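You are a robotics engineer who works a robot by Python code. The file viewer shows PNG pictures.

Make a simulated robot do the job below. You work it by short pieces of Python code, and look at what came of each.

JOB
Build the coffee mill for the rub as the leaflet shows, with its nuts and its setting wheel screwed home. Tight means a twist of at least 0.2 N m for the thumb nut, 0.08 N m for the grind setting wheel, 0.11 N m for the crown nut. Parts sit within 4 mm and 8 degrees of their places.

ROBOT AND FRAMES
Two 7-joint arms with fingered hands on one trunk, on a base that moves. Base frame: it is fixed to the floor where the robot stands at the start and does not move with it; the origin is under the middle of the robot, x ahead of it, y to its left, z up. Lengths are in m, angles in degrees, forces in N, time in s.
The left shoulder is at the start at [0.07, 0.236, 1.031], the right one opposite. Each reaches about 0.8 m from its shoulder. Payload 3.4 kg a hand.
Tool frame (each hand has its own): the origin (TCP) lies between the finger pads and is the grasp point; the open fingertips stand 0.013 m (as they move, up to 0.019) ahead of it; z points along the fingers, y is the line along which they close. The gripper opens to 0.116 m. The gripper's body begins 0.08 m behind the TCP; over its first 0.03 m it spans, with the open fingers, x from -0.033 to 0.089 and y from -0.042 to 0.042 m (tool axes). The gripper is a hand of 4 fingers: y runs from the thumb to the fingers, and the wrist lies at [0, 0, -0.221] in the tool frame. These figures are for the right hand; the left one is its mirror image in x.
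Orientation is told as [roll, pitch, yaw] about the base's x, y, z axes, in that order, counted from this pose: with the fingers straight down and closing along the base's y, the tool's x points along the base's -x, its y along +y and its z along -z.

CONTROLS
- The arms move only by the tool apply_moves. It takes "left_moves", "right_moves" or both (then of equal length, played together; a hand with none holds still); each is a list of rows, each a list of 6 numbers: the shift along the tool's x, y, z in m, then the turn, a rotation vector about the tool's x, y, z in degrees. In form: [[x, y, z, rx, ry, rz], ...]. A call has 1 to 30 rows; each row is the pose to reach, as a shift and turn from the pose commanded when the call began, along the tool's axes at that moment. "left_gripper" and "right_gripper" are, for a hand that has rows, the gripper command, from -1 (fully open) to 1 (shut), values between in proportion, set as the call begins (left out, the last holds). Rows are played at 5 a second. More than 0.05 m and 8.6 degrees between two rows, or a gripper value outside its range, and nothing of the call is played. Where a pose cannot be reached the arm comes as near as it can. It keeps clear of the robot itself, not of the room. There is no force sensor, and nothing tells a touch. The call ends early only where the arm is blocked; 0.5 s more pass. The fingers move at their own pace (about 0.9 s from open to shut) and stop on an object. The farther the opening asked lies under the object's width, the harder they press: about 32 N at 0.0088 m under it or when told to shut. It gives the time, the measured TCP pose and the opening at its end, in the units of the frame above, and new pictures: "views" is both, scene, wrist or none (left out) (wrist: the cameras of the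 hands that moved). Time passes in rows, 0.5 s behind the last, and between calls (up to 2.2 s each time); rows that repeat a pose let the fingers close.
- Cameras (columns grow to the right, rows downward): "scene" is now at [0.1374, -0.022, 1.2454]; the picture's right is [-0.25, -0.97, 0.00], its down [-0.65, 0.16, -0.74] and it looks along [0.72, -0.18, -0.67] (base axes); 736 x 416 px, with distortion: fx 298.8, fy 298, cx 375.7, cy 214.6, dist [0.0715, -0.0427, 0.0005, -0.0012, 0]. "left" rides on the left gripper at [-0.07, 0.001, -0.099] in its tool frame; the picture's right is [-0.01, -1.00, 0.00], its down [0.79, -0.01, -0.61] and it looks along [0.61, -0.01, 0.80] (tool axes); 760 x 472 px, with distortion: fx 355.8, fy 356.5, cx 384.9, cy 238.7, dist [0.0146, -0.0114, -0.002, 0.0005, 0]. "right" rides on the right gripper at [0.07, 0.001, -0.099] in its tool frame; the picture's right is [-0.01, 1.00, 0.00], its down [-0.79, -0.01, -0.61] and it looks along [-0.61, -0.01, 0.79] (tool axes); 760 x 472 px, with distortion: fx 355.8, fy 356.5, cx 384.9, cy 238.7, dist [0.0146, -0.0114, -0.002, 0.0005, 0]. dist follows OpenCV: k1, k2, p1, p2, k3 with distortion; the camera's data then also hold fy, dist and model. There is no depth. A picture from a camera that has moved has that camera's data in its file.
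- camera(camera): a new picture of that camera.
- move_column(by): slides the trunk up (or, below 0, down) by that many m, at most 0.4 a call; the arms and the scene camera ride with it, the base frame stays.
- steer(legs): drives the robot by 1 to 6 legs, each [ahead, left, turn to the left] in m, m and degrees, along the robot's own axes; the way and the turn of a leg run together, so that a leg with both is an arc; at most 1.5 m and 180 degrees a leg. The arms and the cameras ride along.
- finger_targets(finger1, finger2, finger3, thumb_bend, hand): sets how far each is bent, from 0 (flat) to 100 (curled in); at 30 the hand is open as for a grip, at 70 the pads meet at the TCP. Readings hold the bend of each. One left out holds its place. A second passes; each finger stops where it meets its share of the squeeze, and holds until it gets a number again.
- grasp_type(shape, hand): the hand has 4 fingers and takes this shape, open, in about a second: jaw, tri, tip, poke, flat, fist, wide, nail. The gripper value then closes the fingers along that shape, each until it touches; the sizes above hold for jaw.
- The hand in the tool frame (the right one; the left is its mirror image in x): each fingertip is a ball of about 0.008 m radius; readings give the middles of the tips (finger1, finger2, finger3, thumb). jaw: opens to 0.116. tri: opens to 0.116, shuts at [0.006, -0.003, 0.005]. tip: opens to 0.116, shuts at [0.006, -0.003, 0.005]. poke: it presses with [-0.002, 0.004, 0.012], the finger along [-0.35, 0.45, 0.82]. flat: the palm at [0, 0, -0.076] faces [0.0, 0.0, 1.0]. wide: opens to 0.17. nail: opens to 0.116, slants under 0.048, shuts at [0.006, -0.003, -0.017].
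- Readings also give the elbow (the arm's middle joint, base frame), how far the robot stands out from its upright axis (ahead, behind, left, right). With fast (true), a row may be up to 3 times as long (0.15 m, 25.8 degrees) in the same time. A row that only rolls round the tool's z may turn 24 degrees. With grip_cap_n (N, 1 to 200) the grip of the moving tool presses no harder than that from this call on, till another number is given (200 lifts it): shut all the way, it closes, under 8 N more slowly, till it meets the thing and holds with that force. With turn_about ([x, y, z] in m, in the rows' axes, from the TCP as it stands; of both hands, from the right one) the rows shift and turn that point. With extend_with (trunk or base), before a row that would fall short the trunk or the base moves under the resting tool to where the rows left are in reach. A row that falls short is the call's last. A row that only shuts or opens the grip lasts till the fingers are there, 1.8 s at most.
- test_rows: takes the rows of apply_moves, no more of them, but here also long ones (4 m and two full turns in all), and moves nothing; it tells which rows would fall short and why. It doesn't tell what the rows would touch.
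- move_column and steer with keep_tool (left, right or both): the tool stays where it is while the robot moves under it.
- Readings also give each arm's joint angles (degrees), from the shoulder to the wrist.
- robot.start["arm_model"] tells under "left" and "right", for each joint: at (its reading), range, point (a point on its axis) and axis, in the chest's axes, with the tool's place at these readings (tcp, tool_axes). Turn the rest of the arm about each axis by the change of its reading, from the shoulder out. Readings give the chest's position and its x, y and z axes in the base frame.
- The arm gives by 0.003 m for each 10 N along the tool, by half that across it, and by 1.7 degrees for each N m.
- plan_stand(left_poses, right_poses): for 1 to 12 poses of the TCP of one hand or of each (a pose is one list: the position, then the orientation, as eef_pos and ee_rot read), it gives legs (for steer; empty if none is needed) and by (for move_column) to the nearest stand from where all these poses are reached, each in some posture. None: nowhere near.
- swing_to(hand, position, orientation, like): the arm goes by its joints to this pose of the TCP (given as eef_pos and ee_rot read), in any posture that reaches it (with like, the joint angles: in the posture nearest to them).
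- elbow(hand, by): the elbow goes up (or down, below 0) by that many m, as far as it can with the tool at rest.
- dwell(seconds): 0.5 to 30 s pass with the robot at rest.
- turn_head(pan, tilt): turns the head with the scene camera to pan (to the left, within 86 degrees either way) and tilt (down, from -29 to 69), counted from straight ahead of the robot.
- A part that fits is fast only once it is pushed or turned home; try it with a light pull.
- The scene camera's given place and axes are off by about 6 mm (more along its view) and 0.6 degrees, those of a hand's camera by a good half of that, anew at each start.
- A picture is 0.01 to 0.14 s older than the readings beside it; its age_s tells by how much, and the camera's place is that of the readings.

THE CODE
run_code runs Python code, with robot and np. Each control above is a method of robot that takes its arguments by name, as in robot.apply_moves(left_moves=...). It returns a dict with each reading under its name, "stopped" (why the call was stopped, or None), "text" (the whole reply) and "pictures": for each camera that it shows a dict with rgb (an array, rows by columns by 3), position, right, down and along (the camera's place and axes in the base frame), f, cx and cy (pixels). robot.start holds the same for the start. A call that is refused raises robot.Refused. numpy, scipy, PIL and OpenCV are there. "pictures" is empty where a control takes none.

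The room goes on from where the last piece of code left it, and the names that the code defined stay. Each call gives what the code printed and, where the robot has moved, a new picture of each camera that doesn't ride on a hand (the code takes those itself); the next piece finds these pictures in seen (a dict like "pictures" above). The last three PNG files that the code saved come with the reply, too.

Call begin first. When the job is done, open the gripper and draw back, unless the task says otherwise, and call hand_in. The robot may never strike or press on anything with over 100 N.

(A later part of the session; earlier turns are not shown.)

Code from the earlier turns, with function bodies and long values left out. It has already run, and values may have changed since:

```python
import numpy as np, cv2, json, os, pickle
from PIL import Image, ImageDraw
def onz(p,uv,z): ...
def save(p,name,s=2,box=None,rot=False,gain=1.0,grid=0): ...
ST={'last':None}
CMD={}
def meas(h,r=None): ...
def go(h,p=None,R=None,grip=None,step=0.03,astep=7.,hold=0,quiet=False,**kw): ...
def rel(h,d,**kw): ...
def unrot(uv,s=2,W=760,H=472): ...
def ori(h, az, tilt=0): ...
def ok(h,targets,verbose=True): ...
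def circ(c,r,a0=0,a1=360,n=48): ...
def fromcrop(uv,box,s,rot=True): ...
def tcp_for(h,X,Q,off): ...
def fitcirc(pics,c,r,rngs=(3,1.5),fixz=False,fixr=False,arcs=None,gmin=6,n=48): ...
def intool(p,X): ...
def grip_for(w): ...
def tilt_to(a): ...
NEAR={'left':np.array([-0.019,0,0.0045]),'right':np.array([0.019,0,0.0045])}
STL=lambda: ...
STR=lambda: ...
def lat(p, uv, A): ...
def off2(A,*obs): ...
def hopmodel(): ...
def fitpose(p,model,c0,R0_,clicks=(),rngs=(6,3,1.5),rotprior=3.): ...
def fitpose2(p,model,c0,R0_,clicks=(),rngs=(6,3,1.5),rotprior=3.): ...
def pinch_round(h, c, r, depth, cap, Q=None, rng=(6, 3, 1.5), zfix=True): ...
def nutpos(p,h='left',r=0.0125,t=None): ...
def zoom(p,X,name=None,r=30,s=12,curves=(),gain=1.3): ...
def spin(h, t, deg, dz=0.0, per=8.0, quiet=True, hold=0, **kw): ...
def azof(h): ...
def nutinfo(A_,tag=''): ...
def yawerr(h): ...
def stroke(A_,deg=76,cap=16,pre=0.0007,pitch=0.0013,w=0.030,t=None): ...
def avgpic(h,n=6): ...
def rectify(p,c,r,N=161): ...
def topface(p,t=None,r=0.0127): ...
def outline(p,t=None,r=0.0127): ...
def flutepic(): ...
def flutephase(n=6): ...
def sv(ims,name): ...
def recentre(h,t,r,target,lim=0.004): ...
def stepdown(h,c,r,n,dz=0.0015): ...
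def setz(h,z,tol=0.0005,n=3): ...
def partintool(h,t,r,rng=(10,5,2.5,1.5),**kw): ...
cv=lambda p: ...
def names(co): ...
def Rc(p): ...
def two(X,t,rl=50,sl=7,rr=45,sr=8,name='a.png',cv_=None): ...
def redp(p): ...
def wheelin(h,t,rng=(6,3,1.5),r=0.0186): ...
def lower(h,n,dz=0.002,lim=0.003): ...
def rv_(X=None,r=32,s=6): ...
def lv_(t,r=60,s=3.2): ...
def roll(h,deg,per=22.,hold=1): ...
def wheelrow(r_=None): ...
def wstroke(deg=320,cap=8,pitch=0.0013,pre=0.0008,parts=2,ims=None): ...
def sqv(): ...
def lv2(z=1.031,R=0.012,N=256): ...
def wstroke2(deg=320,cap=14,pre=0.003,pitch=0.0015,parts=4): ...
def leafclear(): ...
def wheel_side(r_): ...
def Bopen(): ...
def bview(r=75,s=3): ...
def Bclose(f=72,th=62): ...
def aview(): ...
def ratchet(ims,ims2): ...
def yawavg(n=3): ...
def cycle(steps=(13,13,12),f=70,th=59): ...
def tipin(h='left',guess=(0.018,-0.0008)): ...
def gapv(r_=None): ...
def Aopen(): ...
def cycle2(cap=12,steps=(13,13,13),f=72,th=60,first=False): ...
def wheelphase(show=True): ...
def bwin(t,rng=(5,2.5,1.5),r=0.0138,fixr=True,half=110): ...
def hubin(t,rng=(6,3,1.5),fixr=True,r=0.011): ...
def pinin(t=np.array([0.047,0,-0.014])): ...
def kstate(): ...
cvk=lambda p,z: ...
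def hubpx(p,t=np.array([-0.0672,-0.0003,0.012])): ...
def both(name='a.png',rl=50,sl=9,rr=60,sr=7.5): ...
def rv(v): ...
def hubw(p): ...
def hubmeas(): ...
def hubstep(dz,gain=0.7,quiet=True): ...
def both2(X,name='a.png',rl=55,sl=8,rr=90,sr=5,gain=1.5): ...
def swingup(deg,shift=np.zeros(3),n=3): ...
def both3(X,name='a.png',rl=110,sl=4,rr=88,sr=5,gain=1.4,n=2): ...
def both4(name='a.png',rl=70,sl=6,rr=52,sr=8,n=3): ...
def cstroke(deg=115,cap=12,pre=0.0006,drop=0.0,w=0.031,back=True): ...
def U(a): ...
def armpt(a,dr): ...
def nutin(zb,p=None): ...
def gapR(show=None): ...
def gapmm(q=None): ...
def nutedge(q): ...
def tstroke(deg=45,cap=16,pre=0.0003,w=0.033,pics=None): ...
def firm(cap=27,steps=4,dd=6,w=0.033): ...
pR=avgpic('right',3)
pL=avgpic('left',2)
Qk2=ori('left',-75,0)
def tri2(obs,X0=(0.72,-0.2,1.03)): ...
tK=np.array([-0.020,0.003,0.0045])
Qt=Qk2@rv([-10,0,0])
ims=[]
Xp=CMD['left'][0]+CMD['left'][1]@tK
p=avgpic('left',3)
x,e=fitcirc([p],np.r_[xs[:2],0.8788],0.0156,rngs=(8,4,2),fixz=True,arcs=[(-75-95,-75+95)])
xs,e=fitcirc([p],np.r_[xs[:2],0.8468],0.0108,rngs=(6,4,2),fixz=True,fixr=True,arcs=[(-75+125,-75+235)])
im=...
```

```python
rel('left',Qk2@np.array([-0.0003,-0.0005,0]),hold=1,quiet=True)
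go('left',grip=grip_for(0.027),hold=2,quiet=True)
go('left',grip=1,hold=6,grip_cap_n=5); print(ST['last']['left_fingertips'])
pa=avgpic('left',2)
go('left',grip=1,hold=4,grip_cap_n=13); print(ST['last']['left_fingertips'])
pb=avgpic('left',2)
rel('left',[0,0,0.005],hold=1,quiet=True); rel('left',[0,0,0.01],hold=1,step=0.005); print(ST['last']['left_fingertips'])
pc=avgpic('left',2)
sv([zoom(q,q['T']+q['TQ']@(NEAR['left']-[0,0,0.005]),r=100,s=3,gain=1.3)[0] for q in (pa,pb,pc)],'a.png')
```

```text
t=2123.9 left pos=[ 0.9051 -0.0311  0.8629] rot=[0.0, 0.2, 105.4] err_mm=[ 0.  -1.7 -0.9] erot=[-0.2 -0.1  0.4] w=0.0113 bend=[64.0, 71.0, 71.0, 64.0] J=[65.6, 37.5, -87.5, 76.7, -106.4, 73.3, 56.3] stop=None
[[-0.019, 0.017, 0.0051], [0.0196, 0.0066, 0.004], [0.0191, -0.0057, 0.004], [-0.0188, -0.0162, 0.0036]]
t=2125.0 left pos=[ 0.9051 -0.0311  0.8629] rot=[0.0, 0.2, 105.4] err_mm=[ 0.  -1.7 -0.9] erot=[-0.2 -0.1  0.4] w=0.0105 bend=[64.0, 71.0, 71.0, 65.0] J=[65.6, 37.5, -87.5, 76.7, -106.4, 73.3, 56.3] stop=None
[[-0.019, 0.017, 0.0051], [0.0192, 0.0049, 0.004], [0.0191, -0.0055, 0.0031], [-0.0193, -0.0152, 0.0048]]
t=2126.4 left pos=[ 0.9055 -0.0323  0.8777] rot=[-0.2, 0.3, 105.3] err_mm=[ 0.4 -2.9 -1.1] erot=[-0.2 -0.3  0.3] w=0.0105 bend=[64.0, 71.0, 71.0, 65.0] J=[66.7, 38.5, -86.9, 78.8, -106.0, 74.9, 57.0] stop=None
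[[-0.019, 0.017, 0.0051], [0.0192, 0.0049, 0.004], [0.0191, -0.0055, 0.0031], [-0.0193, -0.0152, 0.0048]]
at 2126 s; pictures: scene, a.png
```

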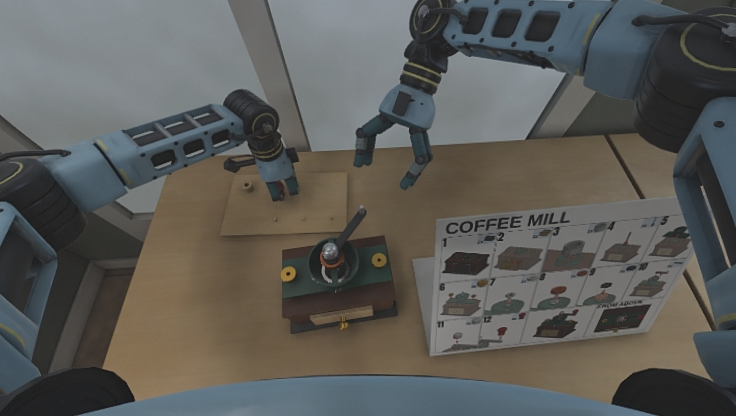

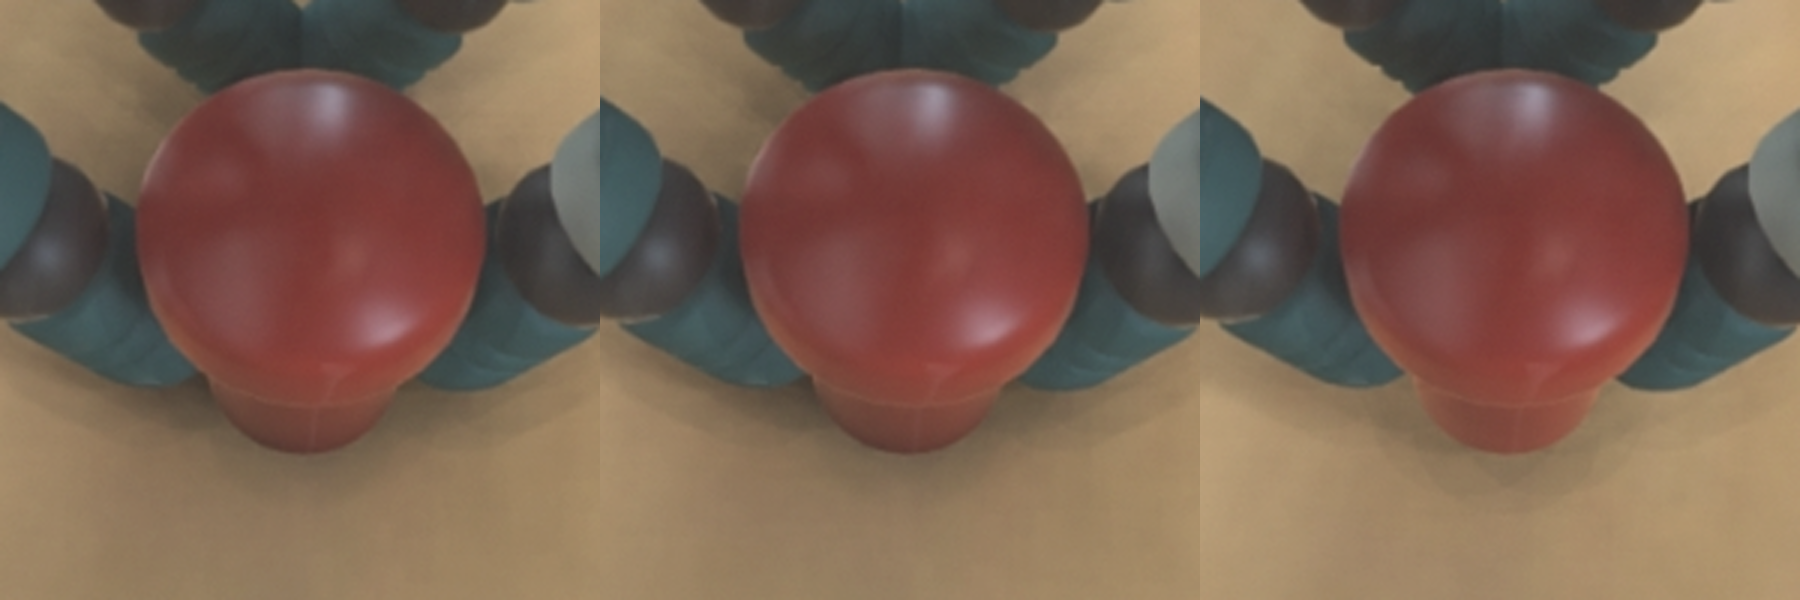

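```python
xs,e=fitcirc([pc],pc['T']+pc['TQ']@np.array([-0.0187,0.001,0.016]),0.0108,rngs=(6,4,2),fixz=True,fixr=True,arcs=[(-75+125,-75+235)]); tKb=intool(pc,xs[:3]); print(tKb,e)
PT4,res=tri2([(pR,unrot((758,447))),(pL,unrot((778,294)))]); print(PT4,res)
Qp=ori('left',-120,0)
way=[(np.array([0.88,-0.03,1.00]),ori('left',-85,0)),(np.array([0.78,-0.10,1.115]),ori('left',-105,0)),(tcp_for('left',PT4+[0,0,0.04],Qp,tKb),Qp),(tcp_for('left',PT4-[0,0,0.02],Qp,tKb),Qp)]
print(way[2][0],ok('left',way))
if np.linalg.norm(PT4-[0.756,-0.215,1.046])<0.008:
    go('left',way[0][0],way[0][1],step=0.02,quiet=True)
    go('left',way[1][0],way[1][1],step=0.02,quiet=True)
    go('left',way[2][0],way[2][1],step=0.015,hold=1)
    pL=avgpic('left',2); pR=avgpic('right',2); save(pR,'r.png',rot=True,gain=1.3); save(pL,'l.png',rot=True,gain=1.2)
```

```text
[-0.0186  0.0018  0.016 ] 0.0976775887741163
[ 0.7559 -0.2161  1.0476] [-1.7  0.1 -1.8 -0.2]
[ 0.7482 -0.2332  1.1036] True
t=2134.0 left pos=[ 0.7486 -0.2324  1.1031] rot=[-0.3, 0.3, 60.3] err_mm=[ 0.4  0.8 -0.5] erot=[-0.4 -0.1  0.3] w=0.0105 bend=[64.0, 71.0, 71.0, 65.0] J=[86.4, 20.9, -77.8, 111.8, -89.3, 100.9, 60.7] stop=None
at 2134 s; pictures: scene, r.png, l.png
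```

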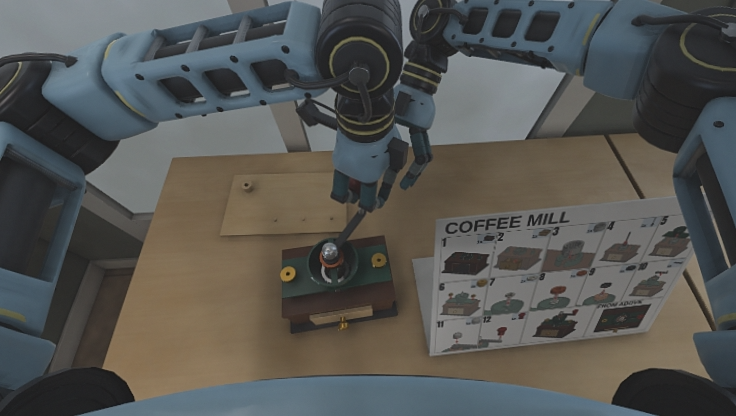

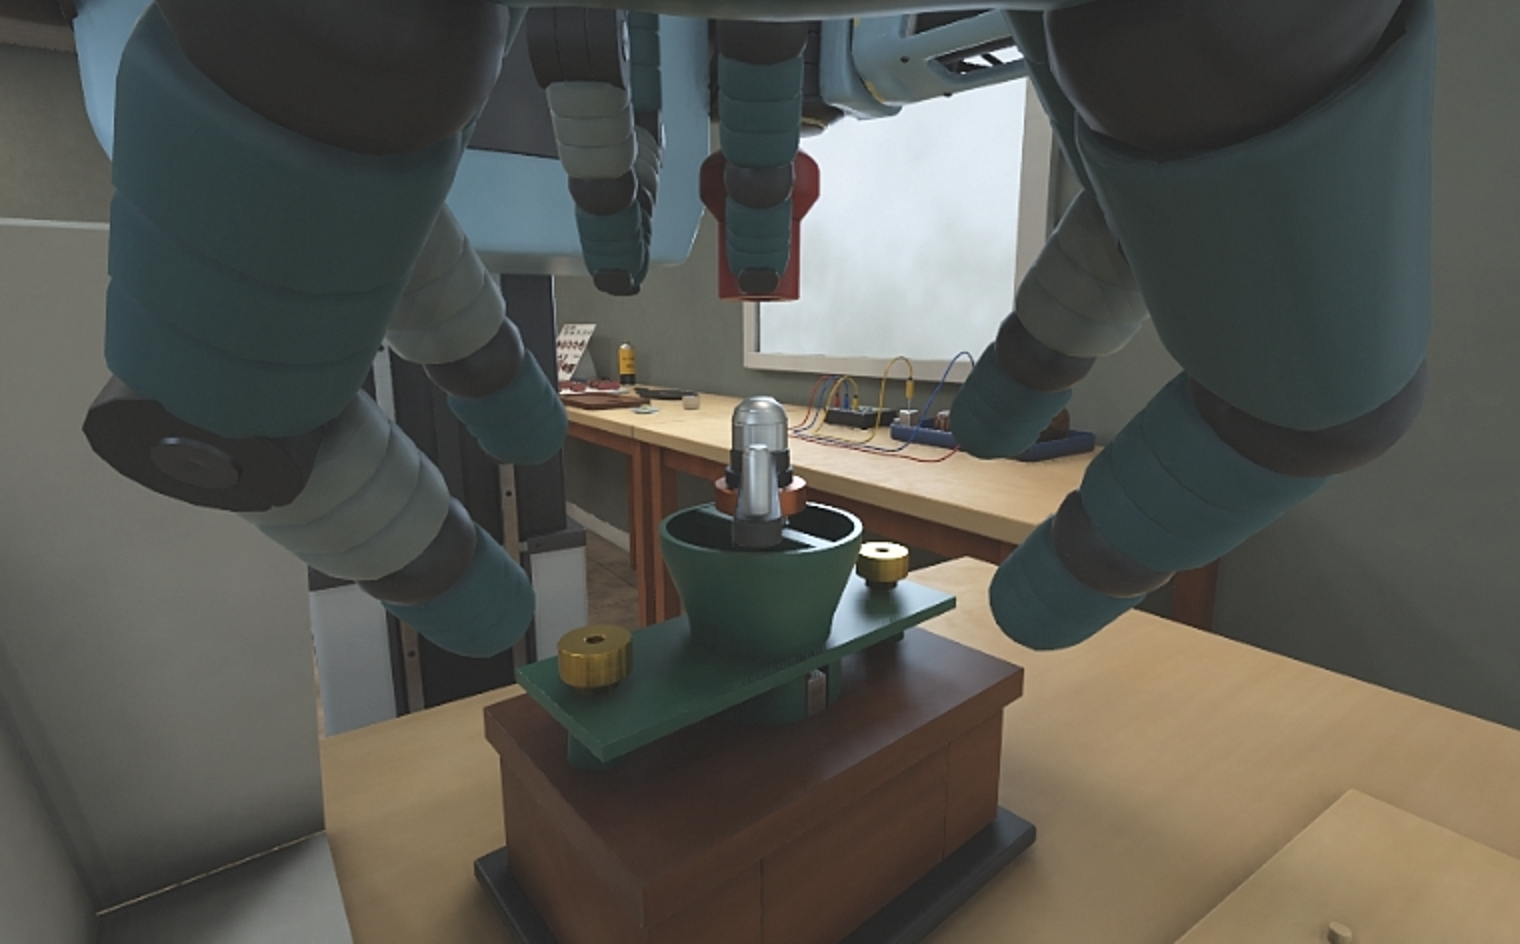

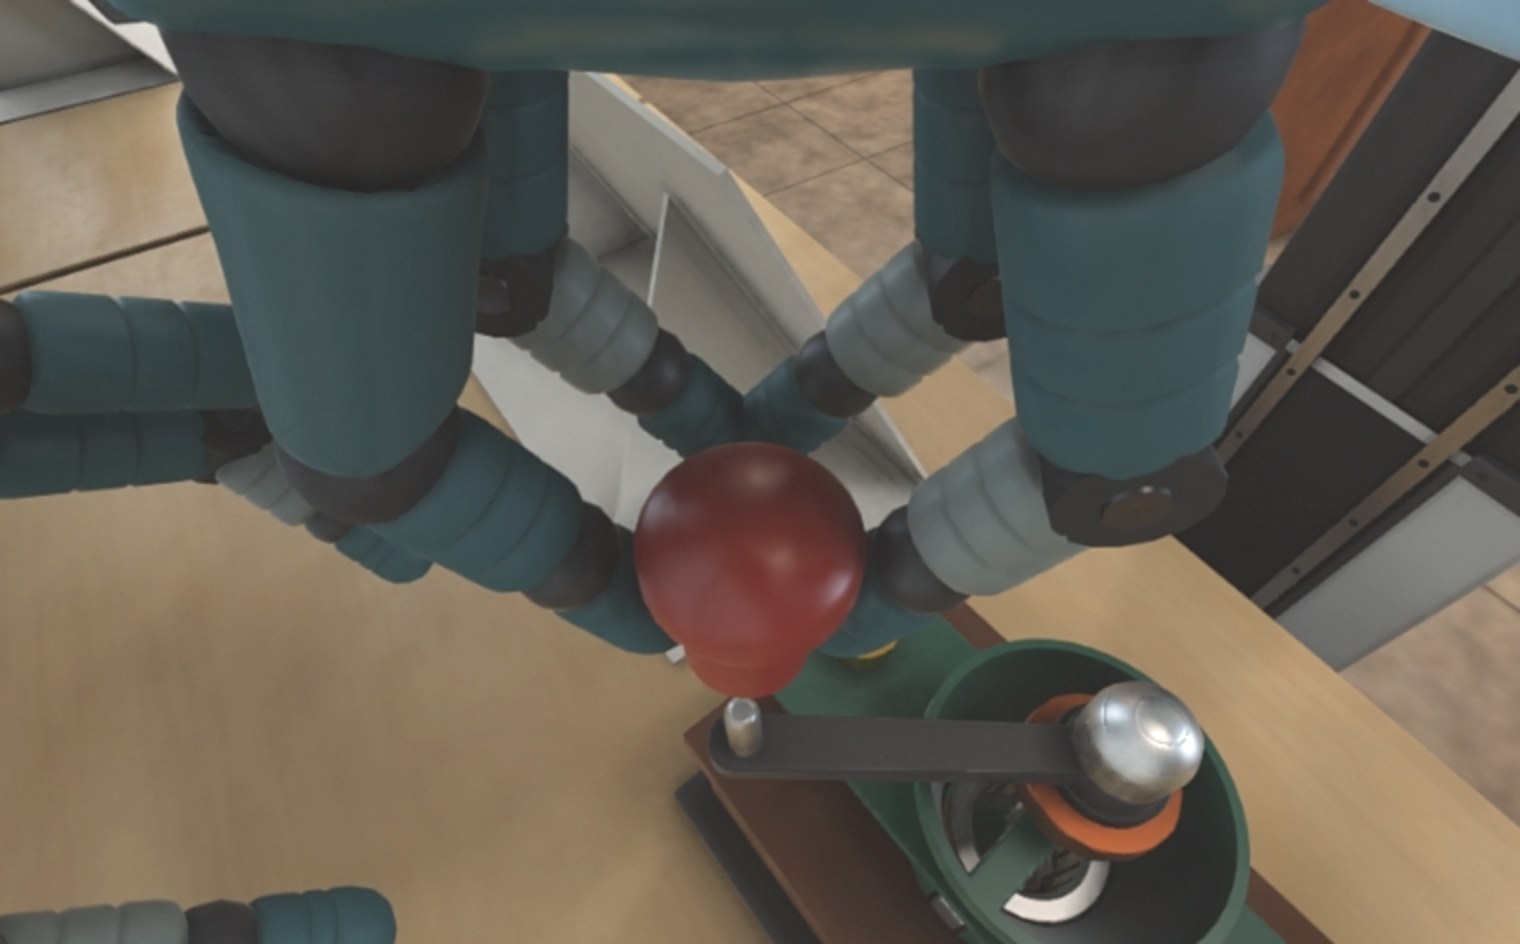

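```python
im,bx=zoom(pL,PT4,r=40,s=10,gain=1.4); 
PT5,res=tri2([(pR,unrot((758,447))),(pL,unrot((742,708)))]); print(PT5,res)
Xl=onz(pL,unrot((742,708)),PT5[2]); print(intool(pL,Xl))
dy=intool(pL,Xl)[1]-tKb[1]; print('dy',dy)
Bk=CMD['left'][0]+CMD['left'][1]@tKb
Qp2=Qp@rv([-2.5,0,0])
Bk=Bk+Qp@np.array([0,dy,0])
go('left',tcp_for('left',Bk-[0,0,0.022],Qp2,tKb),Qp2,step=0.008,quiet=True)
go('left',tcp_for('left',Bk-[0,0,0.034],Qp2,tKb),Qp2,step=0.005,hold=1)
def both5(name='a.png'):
    pL=avgpic('left',2); pR=avgpic('right',3)
    im,bx=zoom(pL,pL['T']+pL['TQ']@(tKb+[0,0,0.01]),r=64,s=7,gain=1.4); im2,bx2=zoom(pR,PT4+[0,0,0.002],r=56,s=8,gain=1.6)
    sv([im,im2],name); return pL,pR,bx,bx2
pL,pR,bx,bx2=both5()
```

```text
[ 0.7562 -0.2178  1.0478] [ 0.5  0.2  0.  -0.4]
[-0.0174  0.0009  0.0557]
dy -0.0009080424688141694
t=2136.2 left pos=[ 0.7511 -0.2364  1.0701] rot=[2.0, 0.1, 60.3] err_mm=[ 1.5 -2.4  0.6] erot=[-0.3 -0.4  0.3] w=0.0108 bend=[64.0, 71.0, 71.0, 65.0] J=[83.2, 20.1, -82.2, 109.5, -92.6, 98.2, 59.1] stop=None
at 2136 s; pictures: scene, a.png
```

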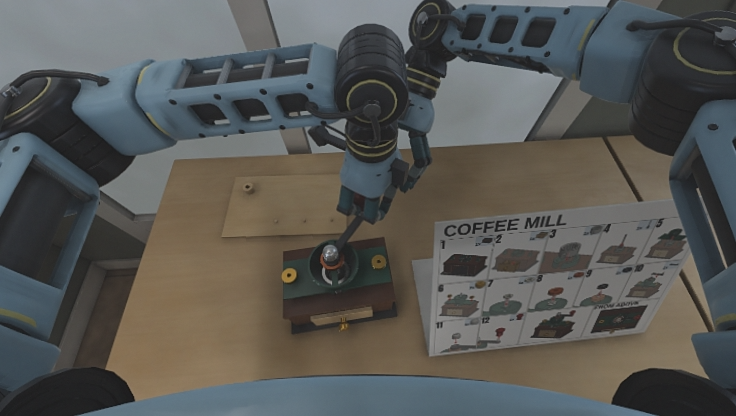

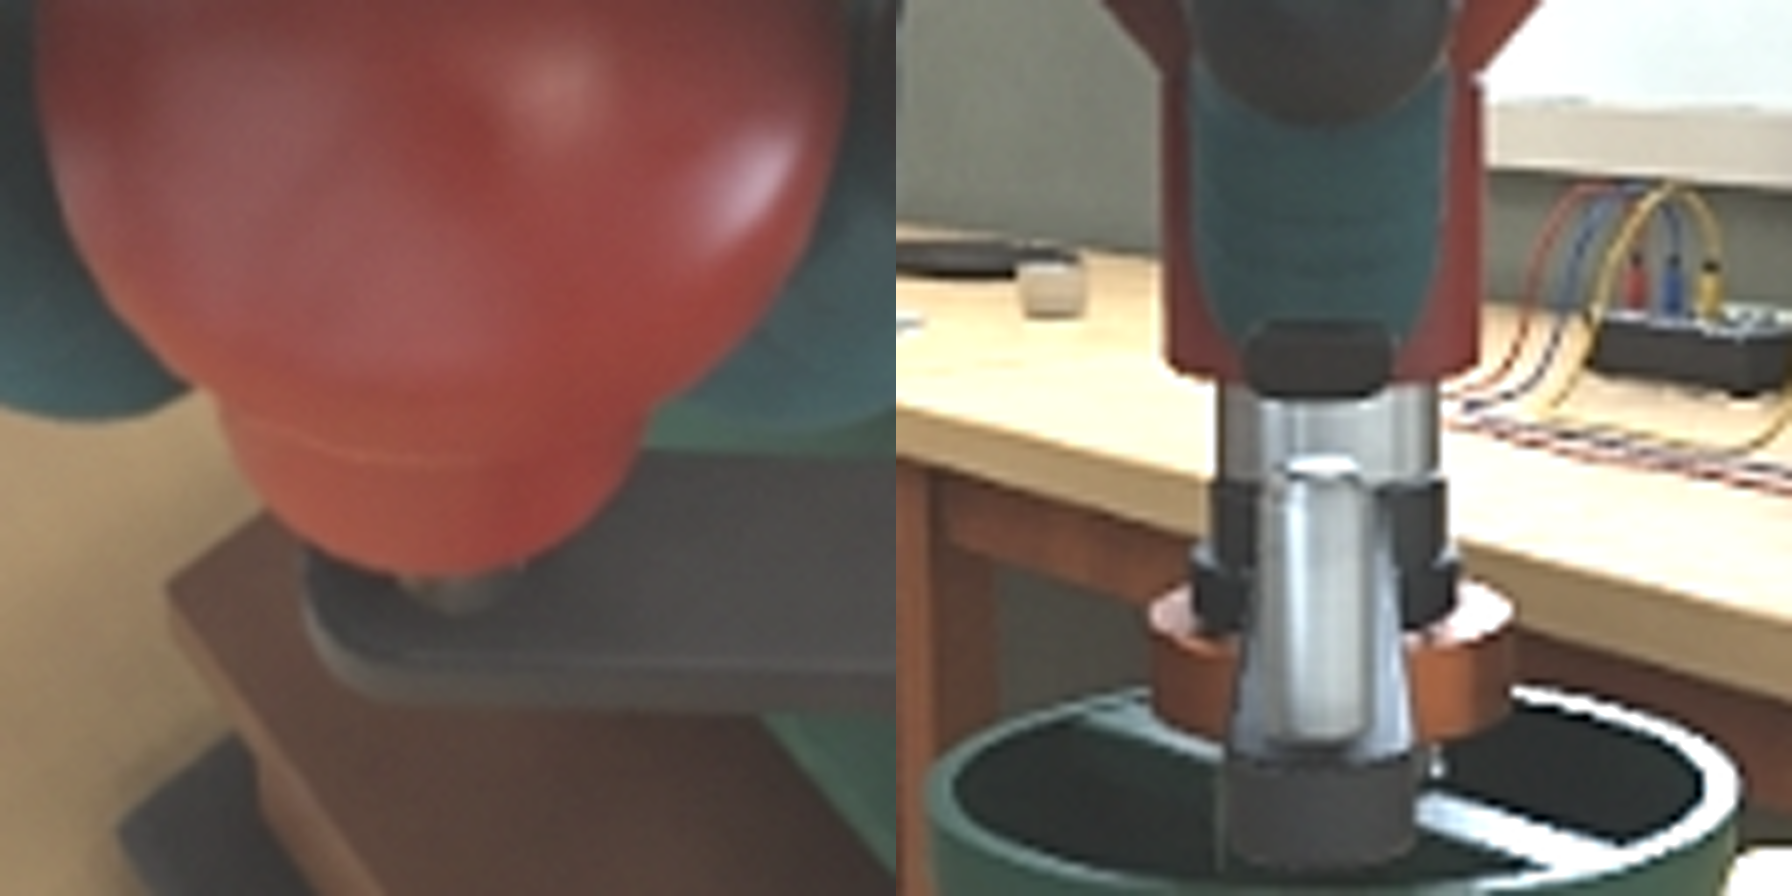

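```python
Xb=onz(pL,fromcrop((451,556),bx,7),PT5[2]-0.018); tb=intool(pL,Xb); print(tb)
xs,e=fitcirc([pL],pL['T']+pL['TQ']@tKb,0.0108,rngs=(3,1.5),fixz=True,fixr=True,arcs=[(-120+125,-120+235)]); ts=intool(pL,xs[:3]); print(ts,e)
dy=tb[1]-ts[1]; print('dy',dy)
rel('left',Qp2@np.array([0,dy,0])+[0,0,-0.004],hold=2,step=0.003)
pL,pR,bx,bx2=both5()
```

```text
[-0.0198  0.0023  0.0398]
[-0.0187  0.0012  0.016 ] 0.08602636928640435
dy 0.0010442122229058295
t=2137.1 left pos=[ 0.7502 -0.2344  1.066 ] rot=[2.1, 0.1, 60.4] err_mm=[ 1.5 -0.9  0.4] erot=[-0.3 -0.3  0.4] w=0.0108 bend=[64.0, 71.0, 71.0, 65.0] J=[82.7, 20.3, -82.6, 109.8, -93.1, 97.9, 59.1] stop=None
at 2137 s; pictures: scene, a.png
```

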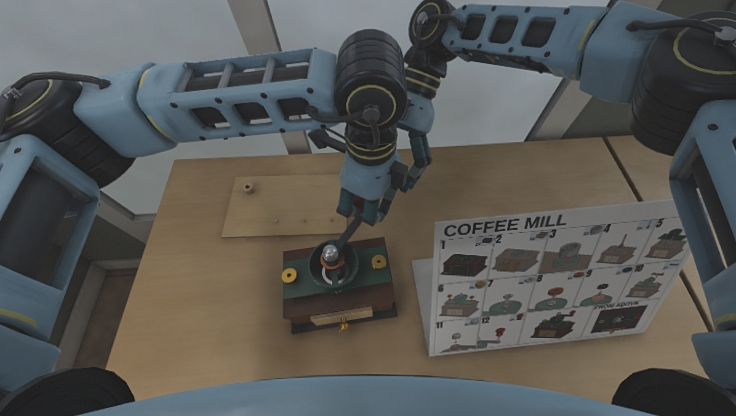

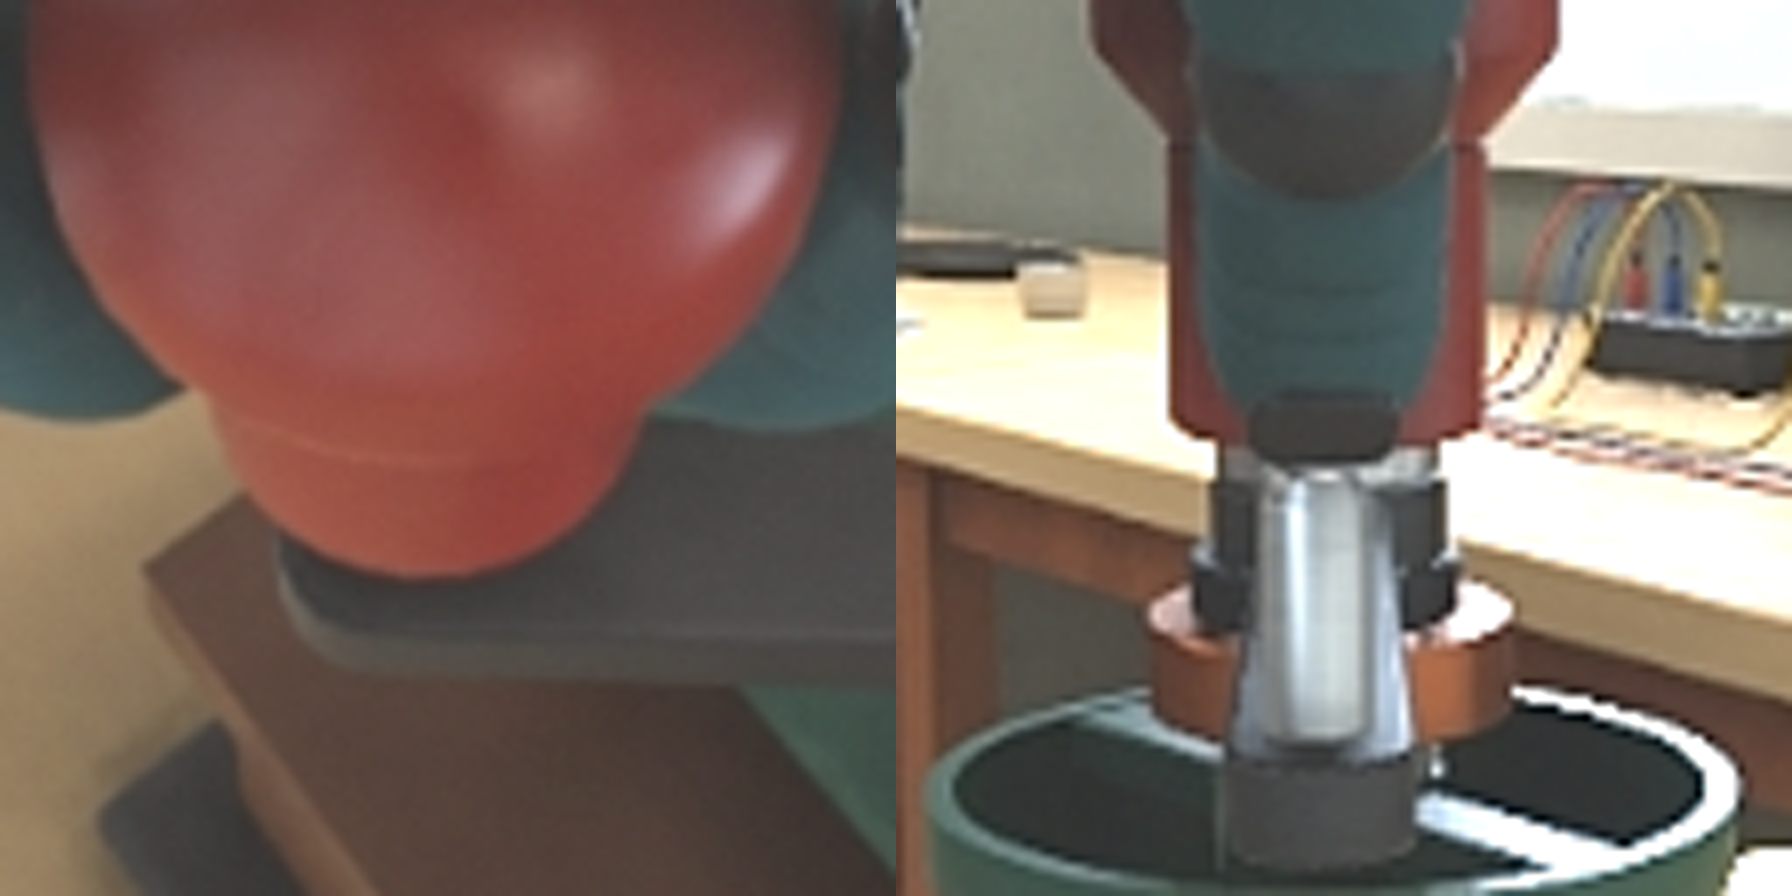

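```python
axk=Qp2[:,2]
ims=[]
for k in range(4):
    rel('left',0.002*axk,hold=1,quiet=True); q=avgpic('right',2); ims.append(zoom(q,PT4+[0,0,-0.004],r=56,s=4,gain=1.6)[0][:,100:348])
    print(CMD['left'][0][2].round(4),((meas('left')[0]-CMD['left'][0])*1000).round(1))
Image.fromarray(np.hstack(ims)).resize((1984,896),Image.BICUBIC).save('b.png')
```

```text
1.0636 [ 1.2 -1.7 -0.7]
1.0616 [ 1.1 -0.4 -2. ]
1.0596 [ 1.6 -1.1  0.3]
1.0576 [ 1.7 -1.  -1.7]
at 2139 s; pictures: scene, b.png
```

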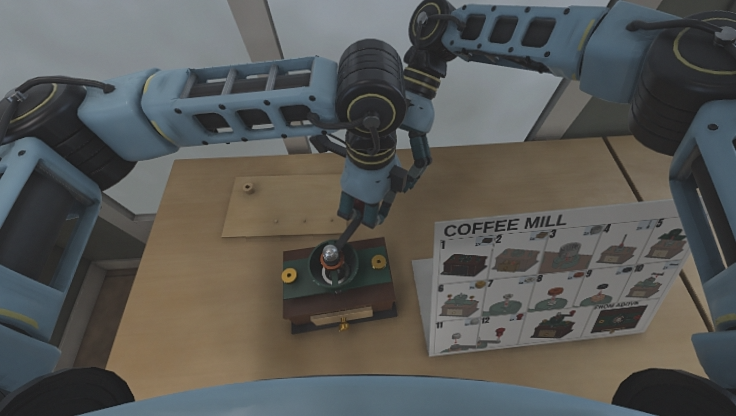

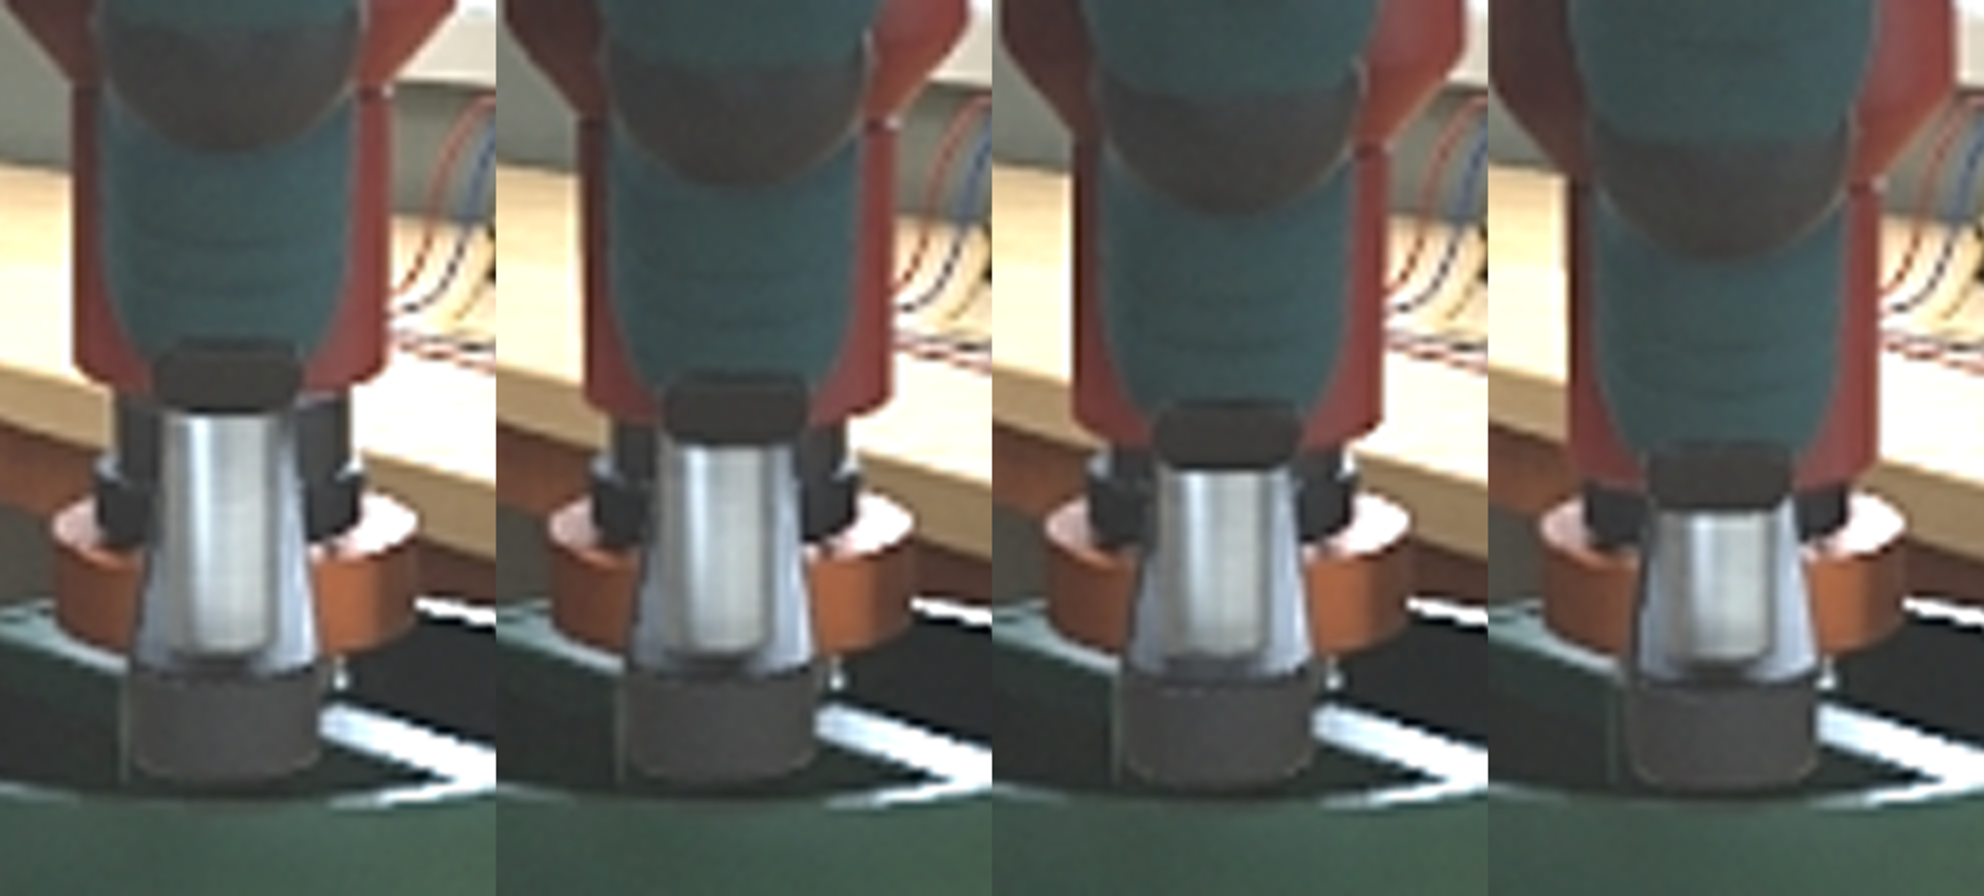

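```python
def kdown(n,dz=0.002,lim=0.0025):
    ims=[]
    for k in range(n):
        rel('left',dz*axk,hold=1,quiet=True); q=avgpic('right',2); ims.append(zoom(q,PT4+[0,0,-0.008],r=56,s=4,gain=1.6)[0][:,100:348])
        e=(meas('left')[0]-CMD['left'][0]); print(CMD['left'][0][2].round(4),(e*1000).round(1))
        if e[2]>lim: break
    im=np.hstack(ims); s=min(2,1984/im.shape[1]); Image.fromarray(im).resize((int(im.shape[1]*s),int(im.shape[0]*s)),Image.BICUBIC).save('b.png')
kdown(4)
```

```text
1.0556 [ 0.2 -1.1 -0.6]
1.0536 [ 0.9 -2.5 -1.8]
1.0516 [ 0.8 -1.4  0.2]
1.0496 [ 0.8 -1.2 -0.9]
at 2142 s; pictures: scene, b.png
```

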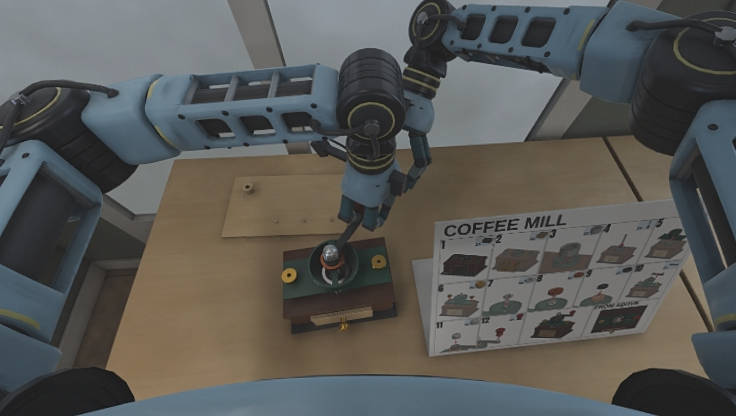

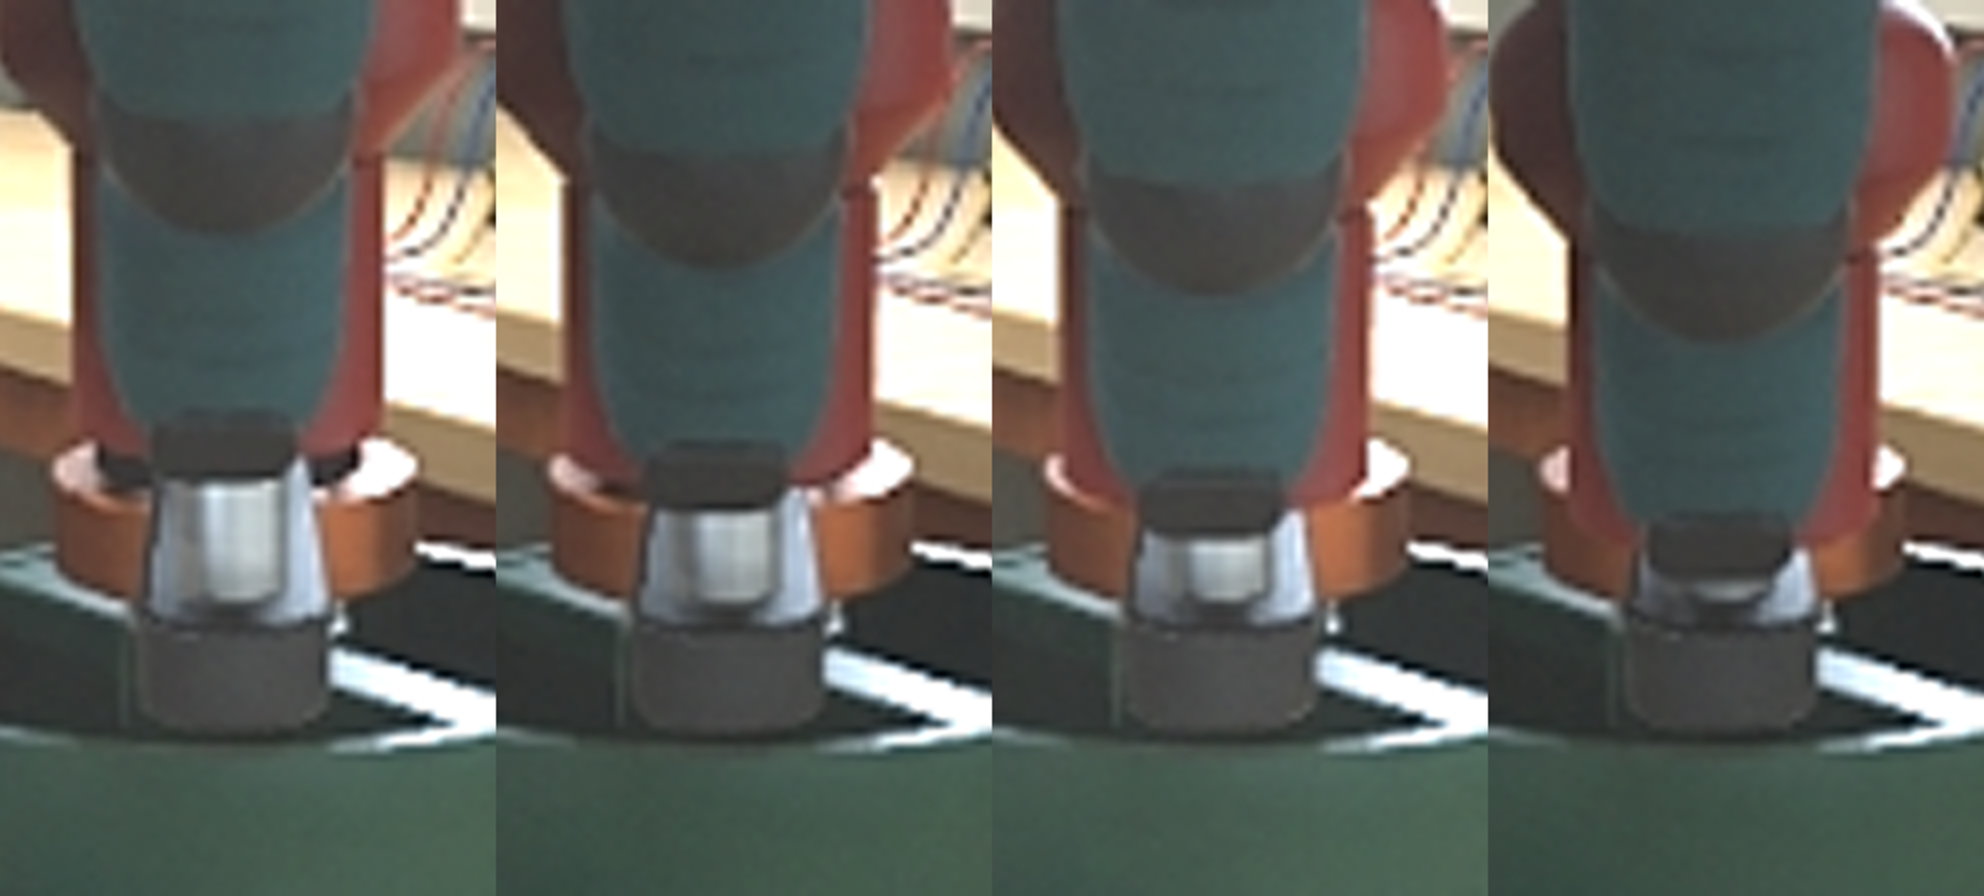

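```python
kdown(6,dz=0.0015,lim=0.0018)
```

```text
1.0481 [ 1.5 -1.3  0. ]
1.0466 [ 2.6 -1.6 -0.3]
1.0451 [ 1.7 -2.  -0.5]
1.0436 [ 1.4 -0.7 -1.2]
1.0421 [ 0.5 -1.3 -0.5]
1.0406 [ 0.6 -1.6  0.5]
at 2145 s; pictures: scene, b.png
```

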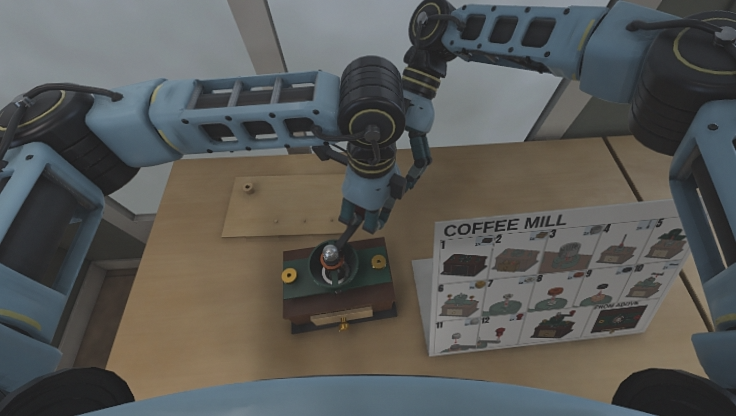

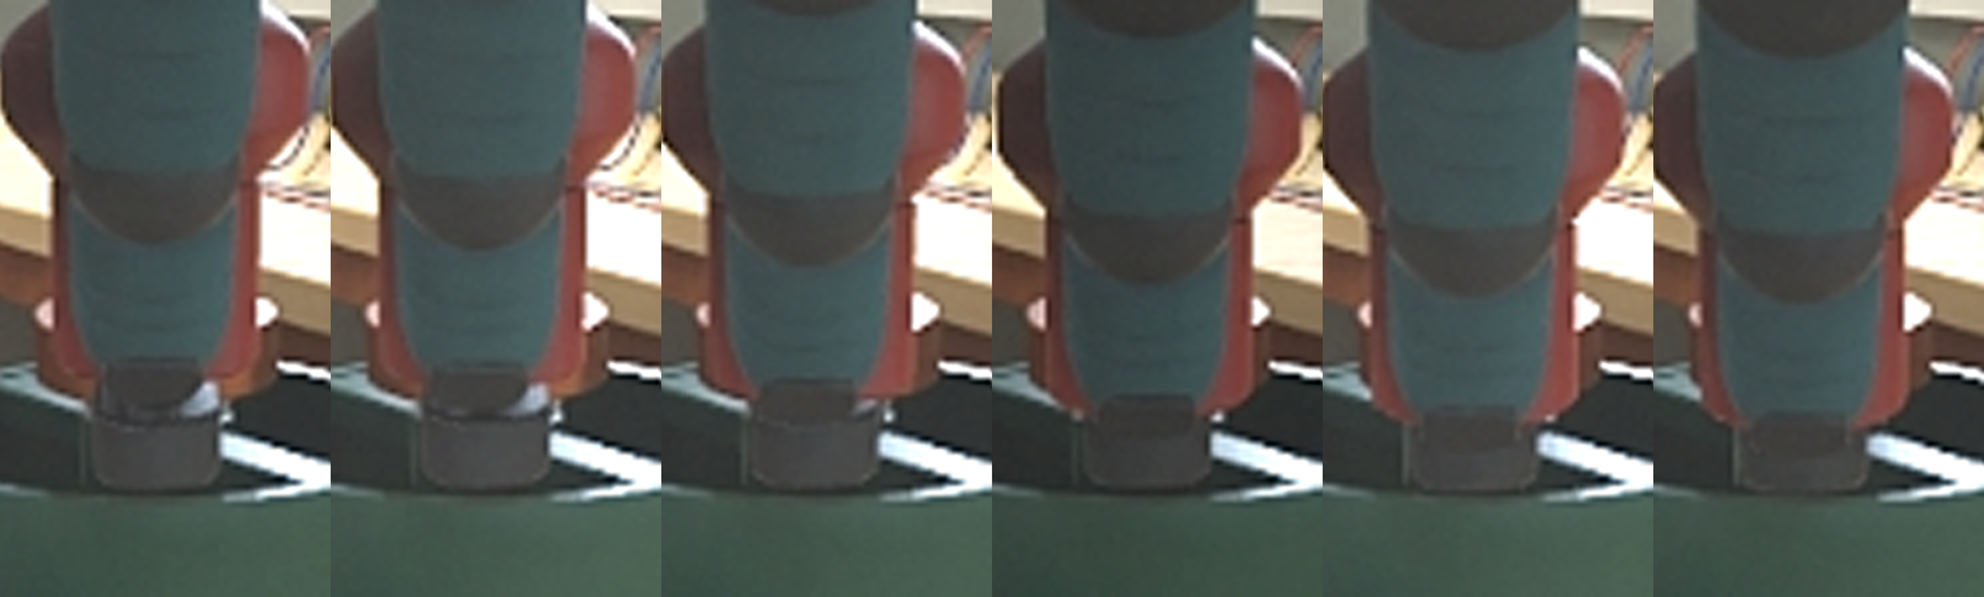

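```python
go('left',grip=1,hold=2,grip_cap_n=22,quiet=True)
ims=[]
def shot(): 
    q=avgpic('right',2); ims.append(zoom(q,PT4+[0,0,-0.006],r=56,s=4,gain=1.6)[0][:,100:348])
    e=(meas('left')[0]-CMD['left'][0]); print(CMD['left'][0][2].round(4),(e*1000).round(1))
rel('left',0.0012*axk,hold=1,quiet=True); shot()
rel('left',0.0012*axk,hold=2,quiet=True); shot()
rel('left',-0.004*axk,hold=1,quiet=True); shot()
rel('left',-0.003*axk,hold=1,quiet=True); shot()
rel('left',-0.003*axk,hold=1,quiet=True); shot()
im=np.hstack(ims); s=min(2,1984/im.shape[1]); Image.fromarray(im).resize((int(im.shape[1]*s),int(im.shape[0]*s)),Image.BICUBIC).save('b.png')
```

```text
1.0394 [ 0.6 -1.5  1.5]
1.0382 [ 0.1 -1.9  2.7]
1.0422 [ 1.1 -1.8 -0.1]
1.0452 [ 0.8 -2.3  0.1]
1.0482 [-0.7 -1.4 -1.6]
at 2149 s; pictures: scene, b.png
```

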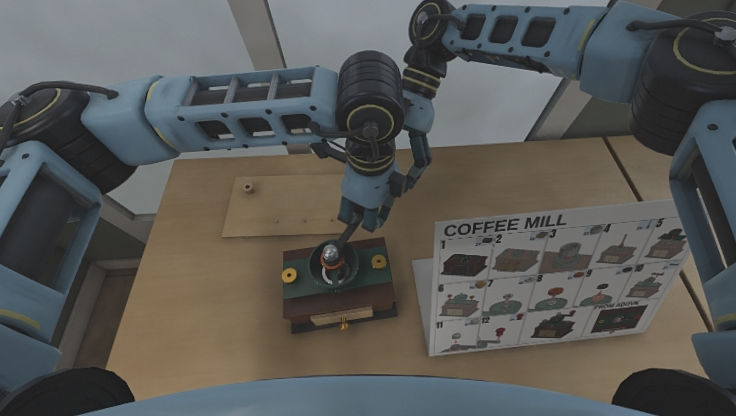

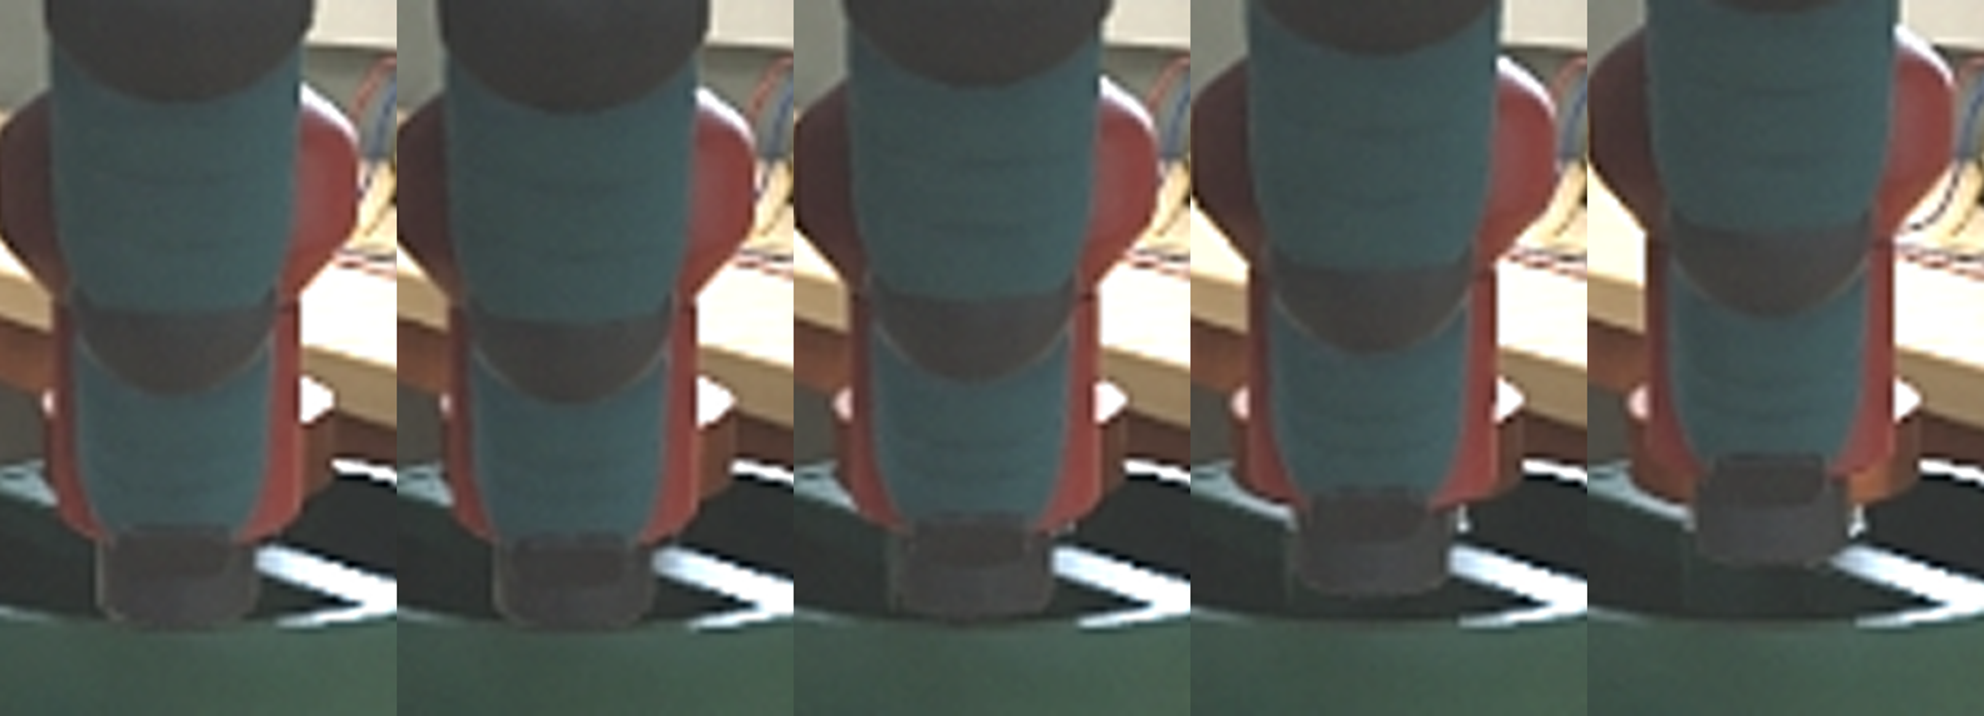

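```python
ims=[]
for k in range(3):
    rel('left',-0.0012*axk,hold=1,quiet=True); shot()
im=np.hstack(ims); s=min(2,1984/im.shape[1]); Image.fromarray(im).resize((int(im.shape[1]*s),int(im.shape[0]*s)),Image.BICUBIC).save('b.png')
pL=avgpic('left',2); save(pL,'l.png',rot=True,gain=1.2)
```

```text
1.0494 [ 0.9 -3.  -1.9]
1.0506 [ 1.2 -0.9 -2.3]
1.0518 [ 0.6 -0.2 -1.8]
at 2150 s; pictures: scene, b.png, l.png
```

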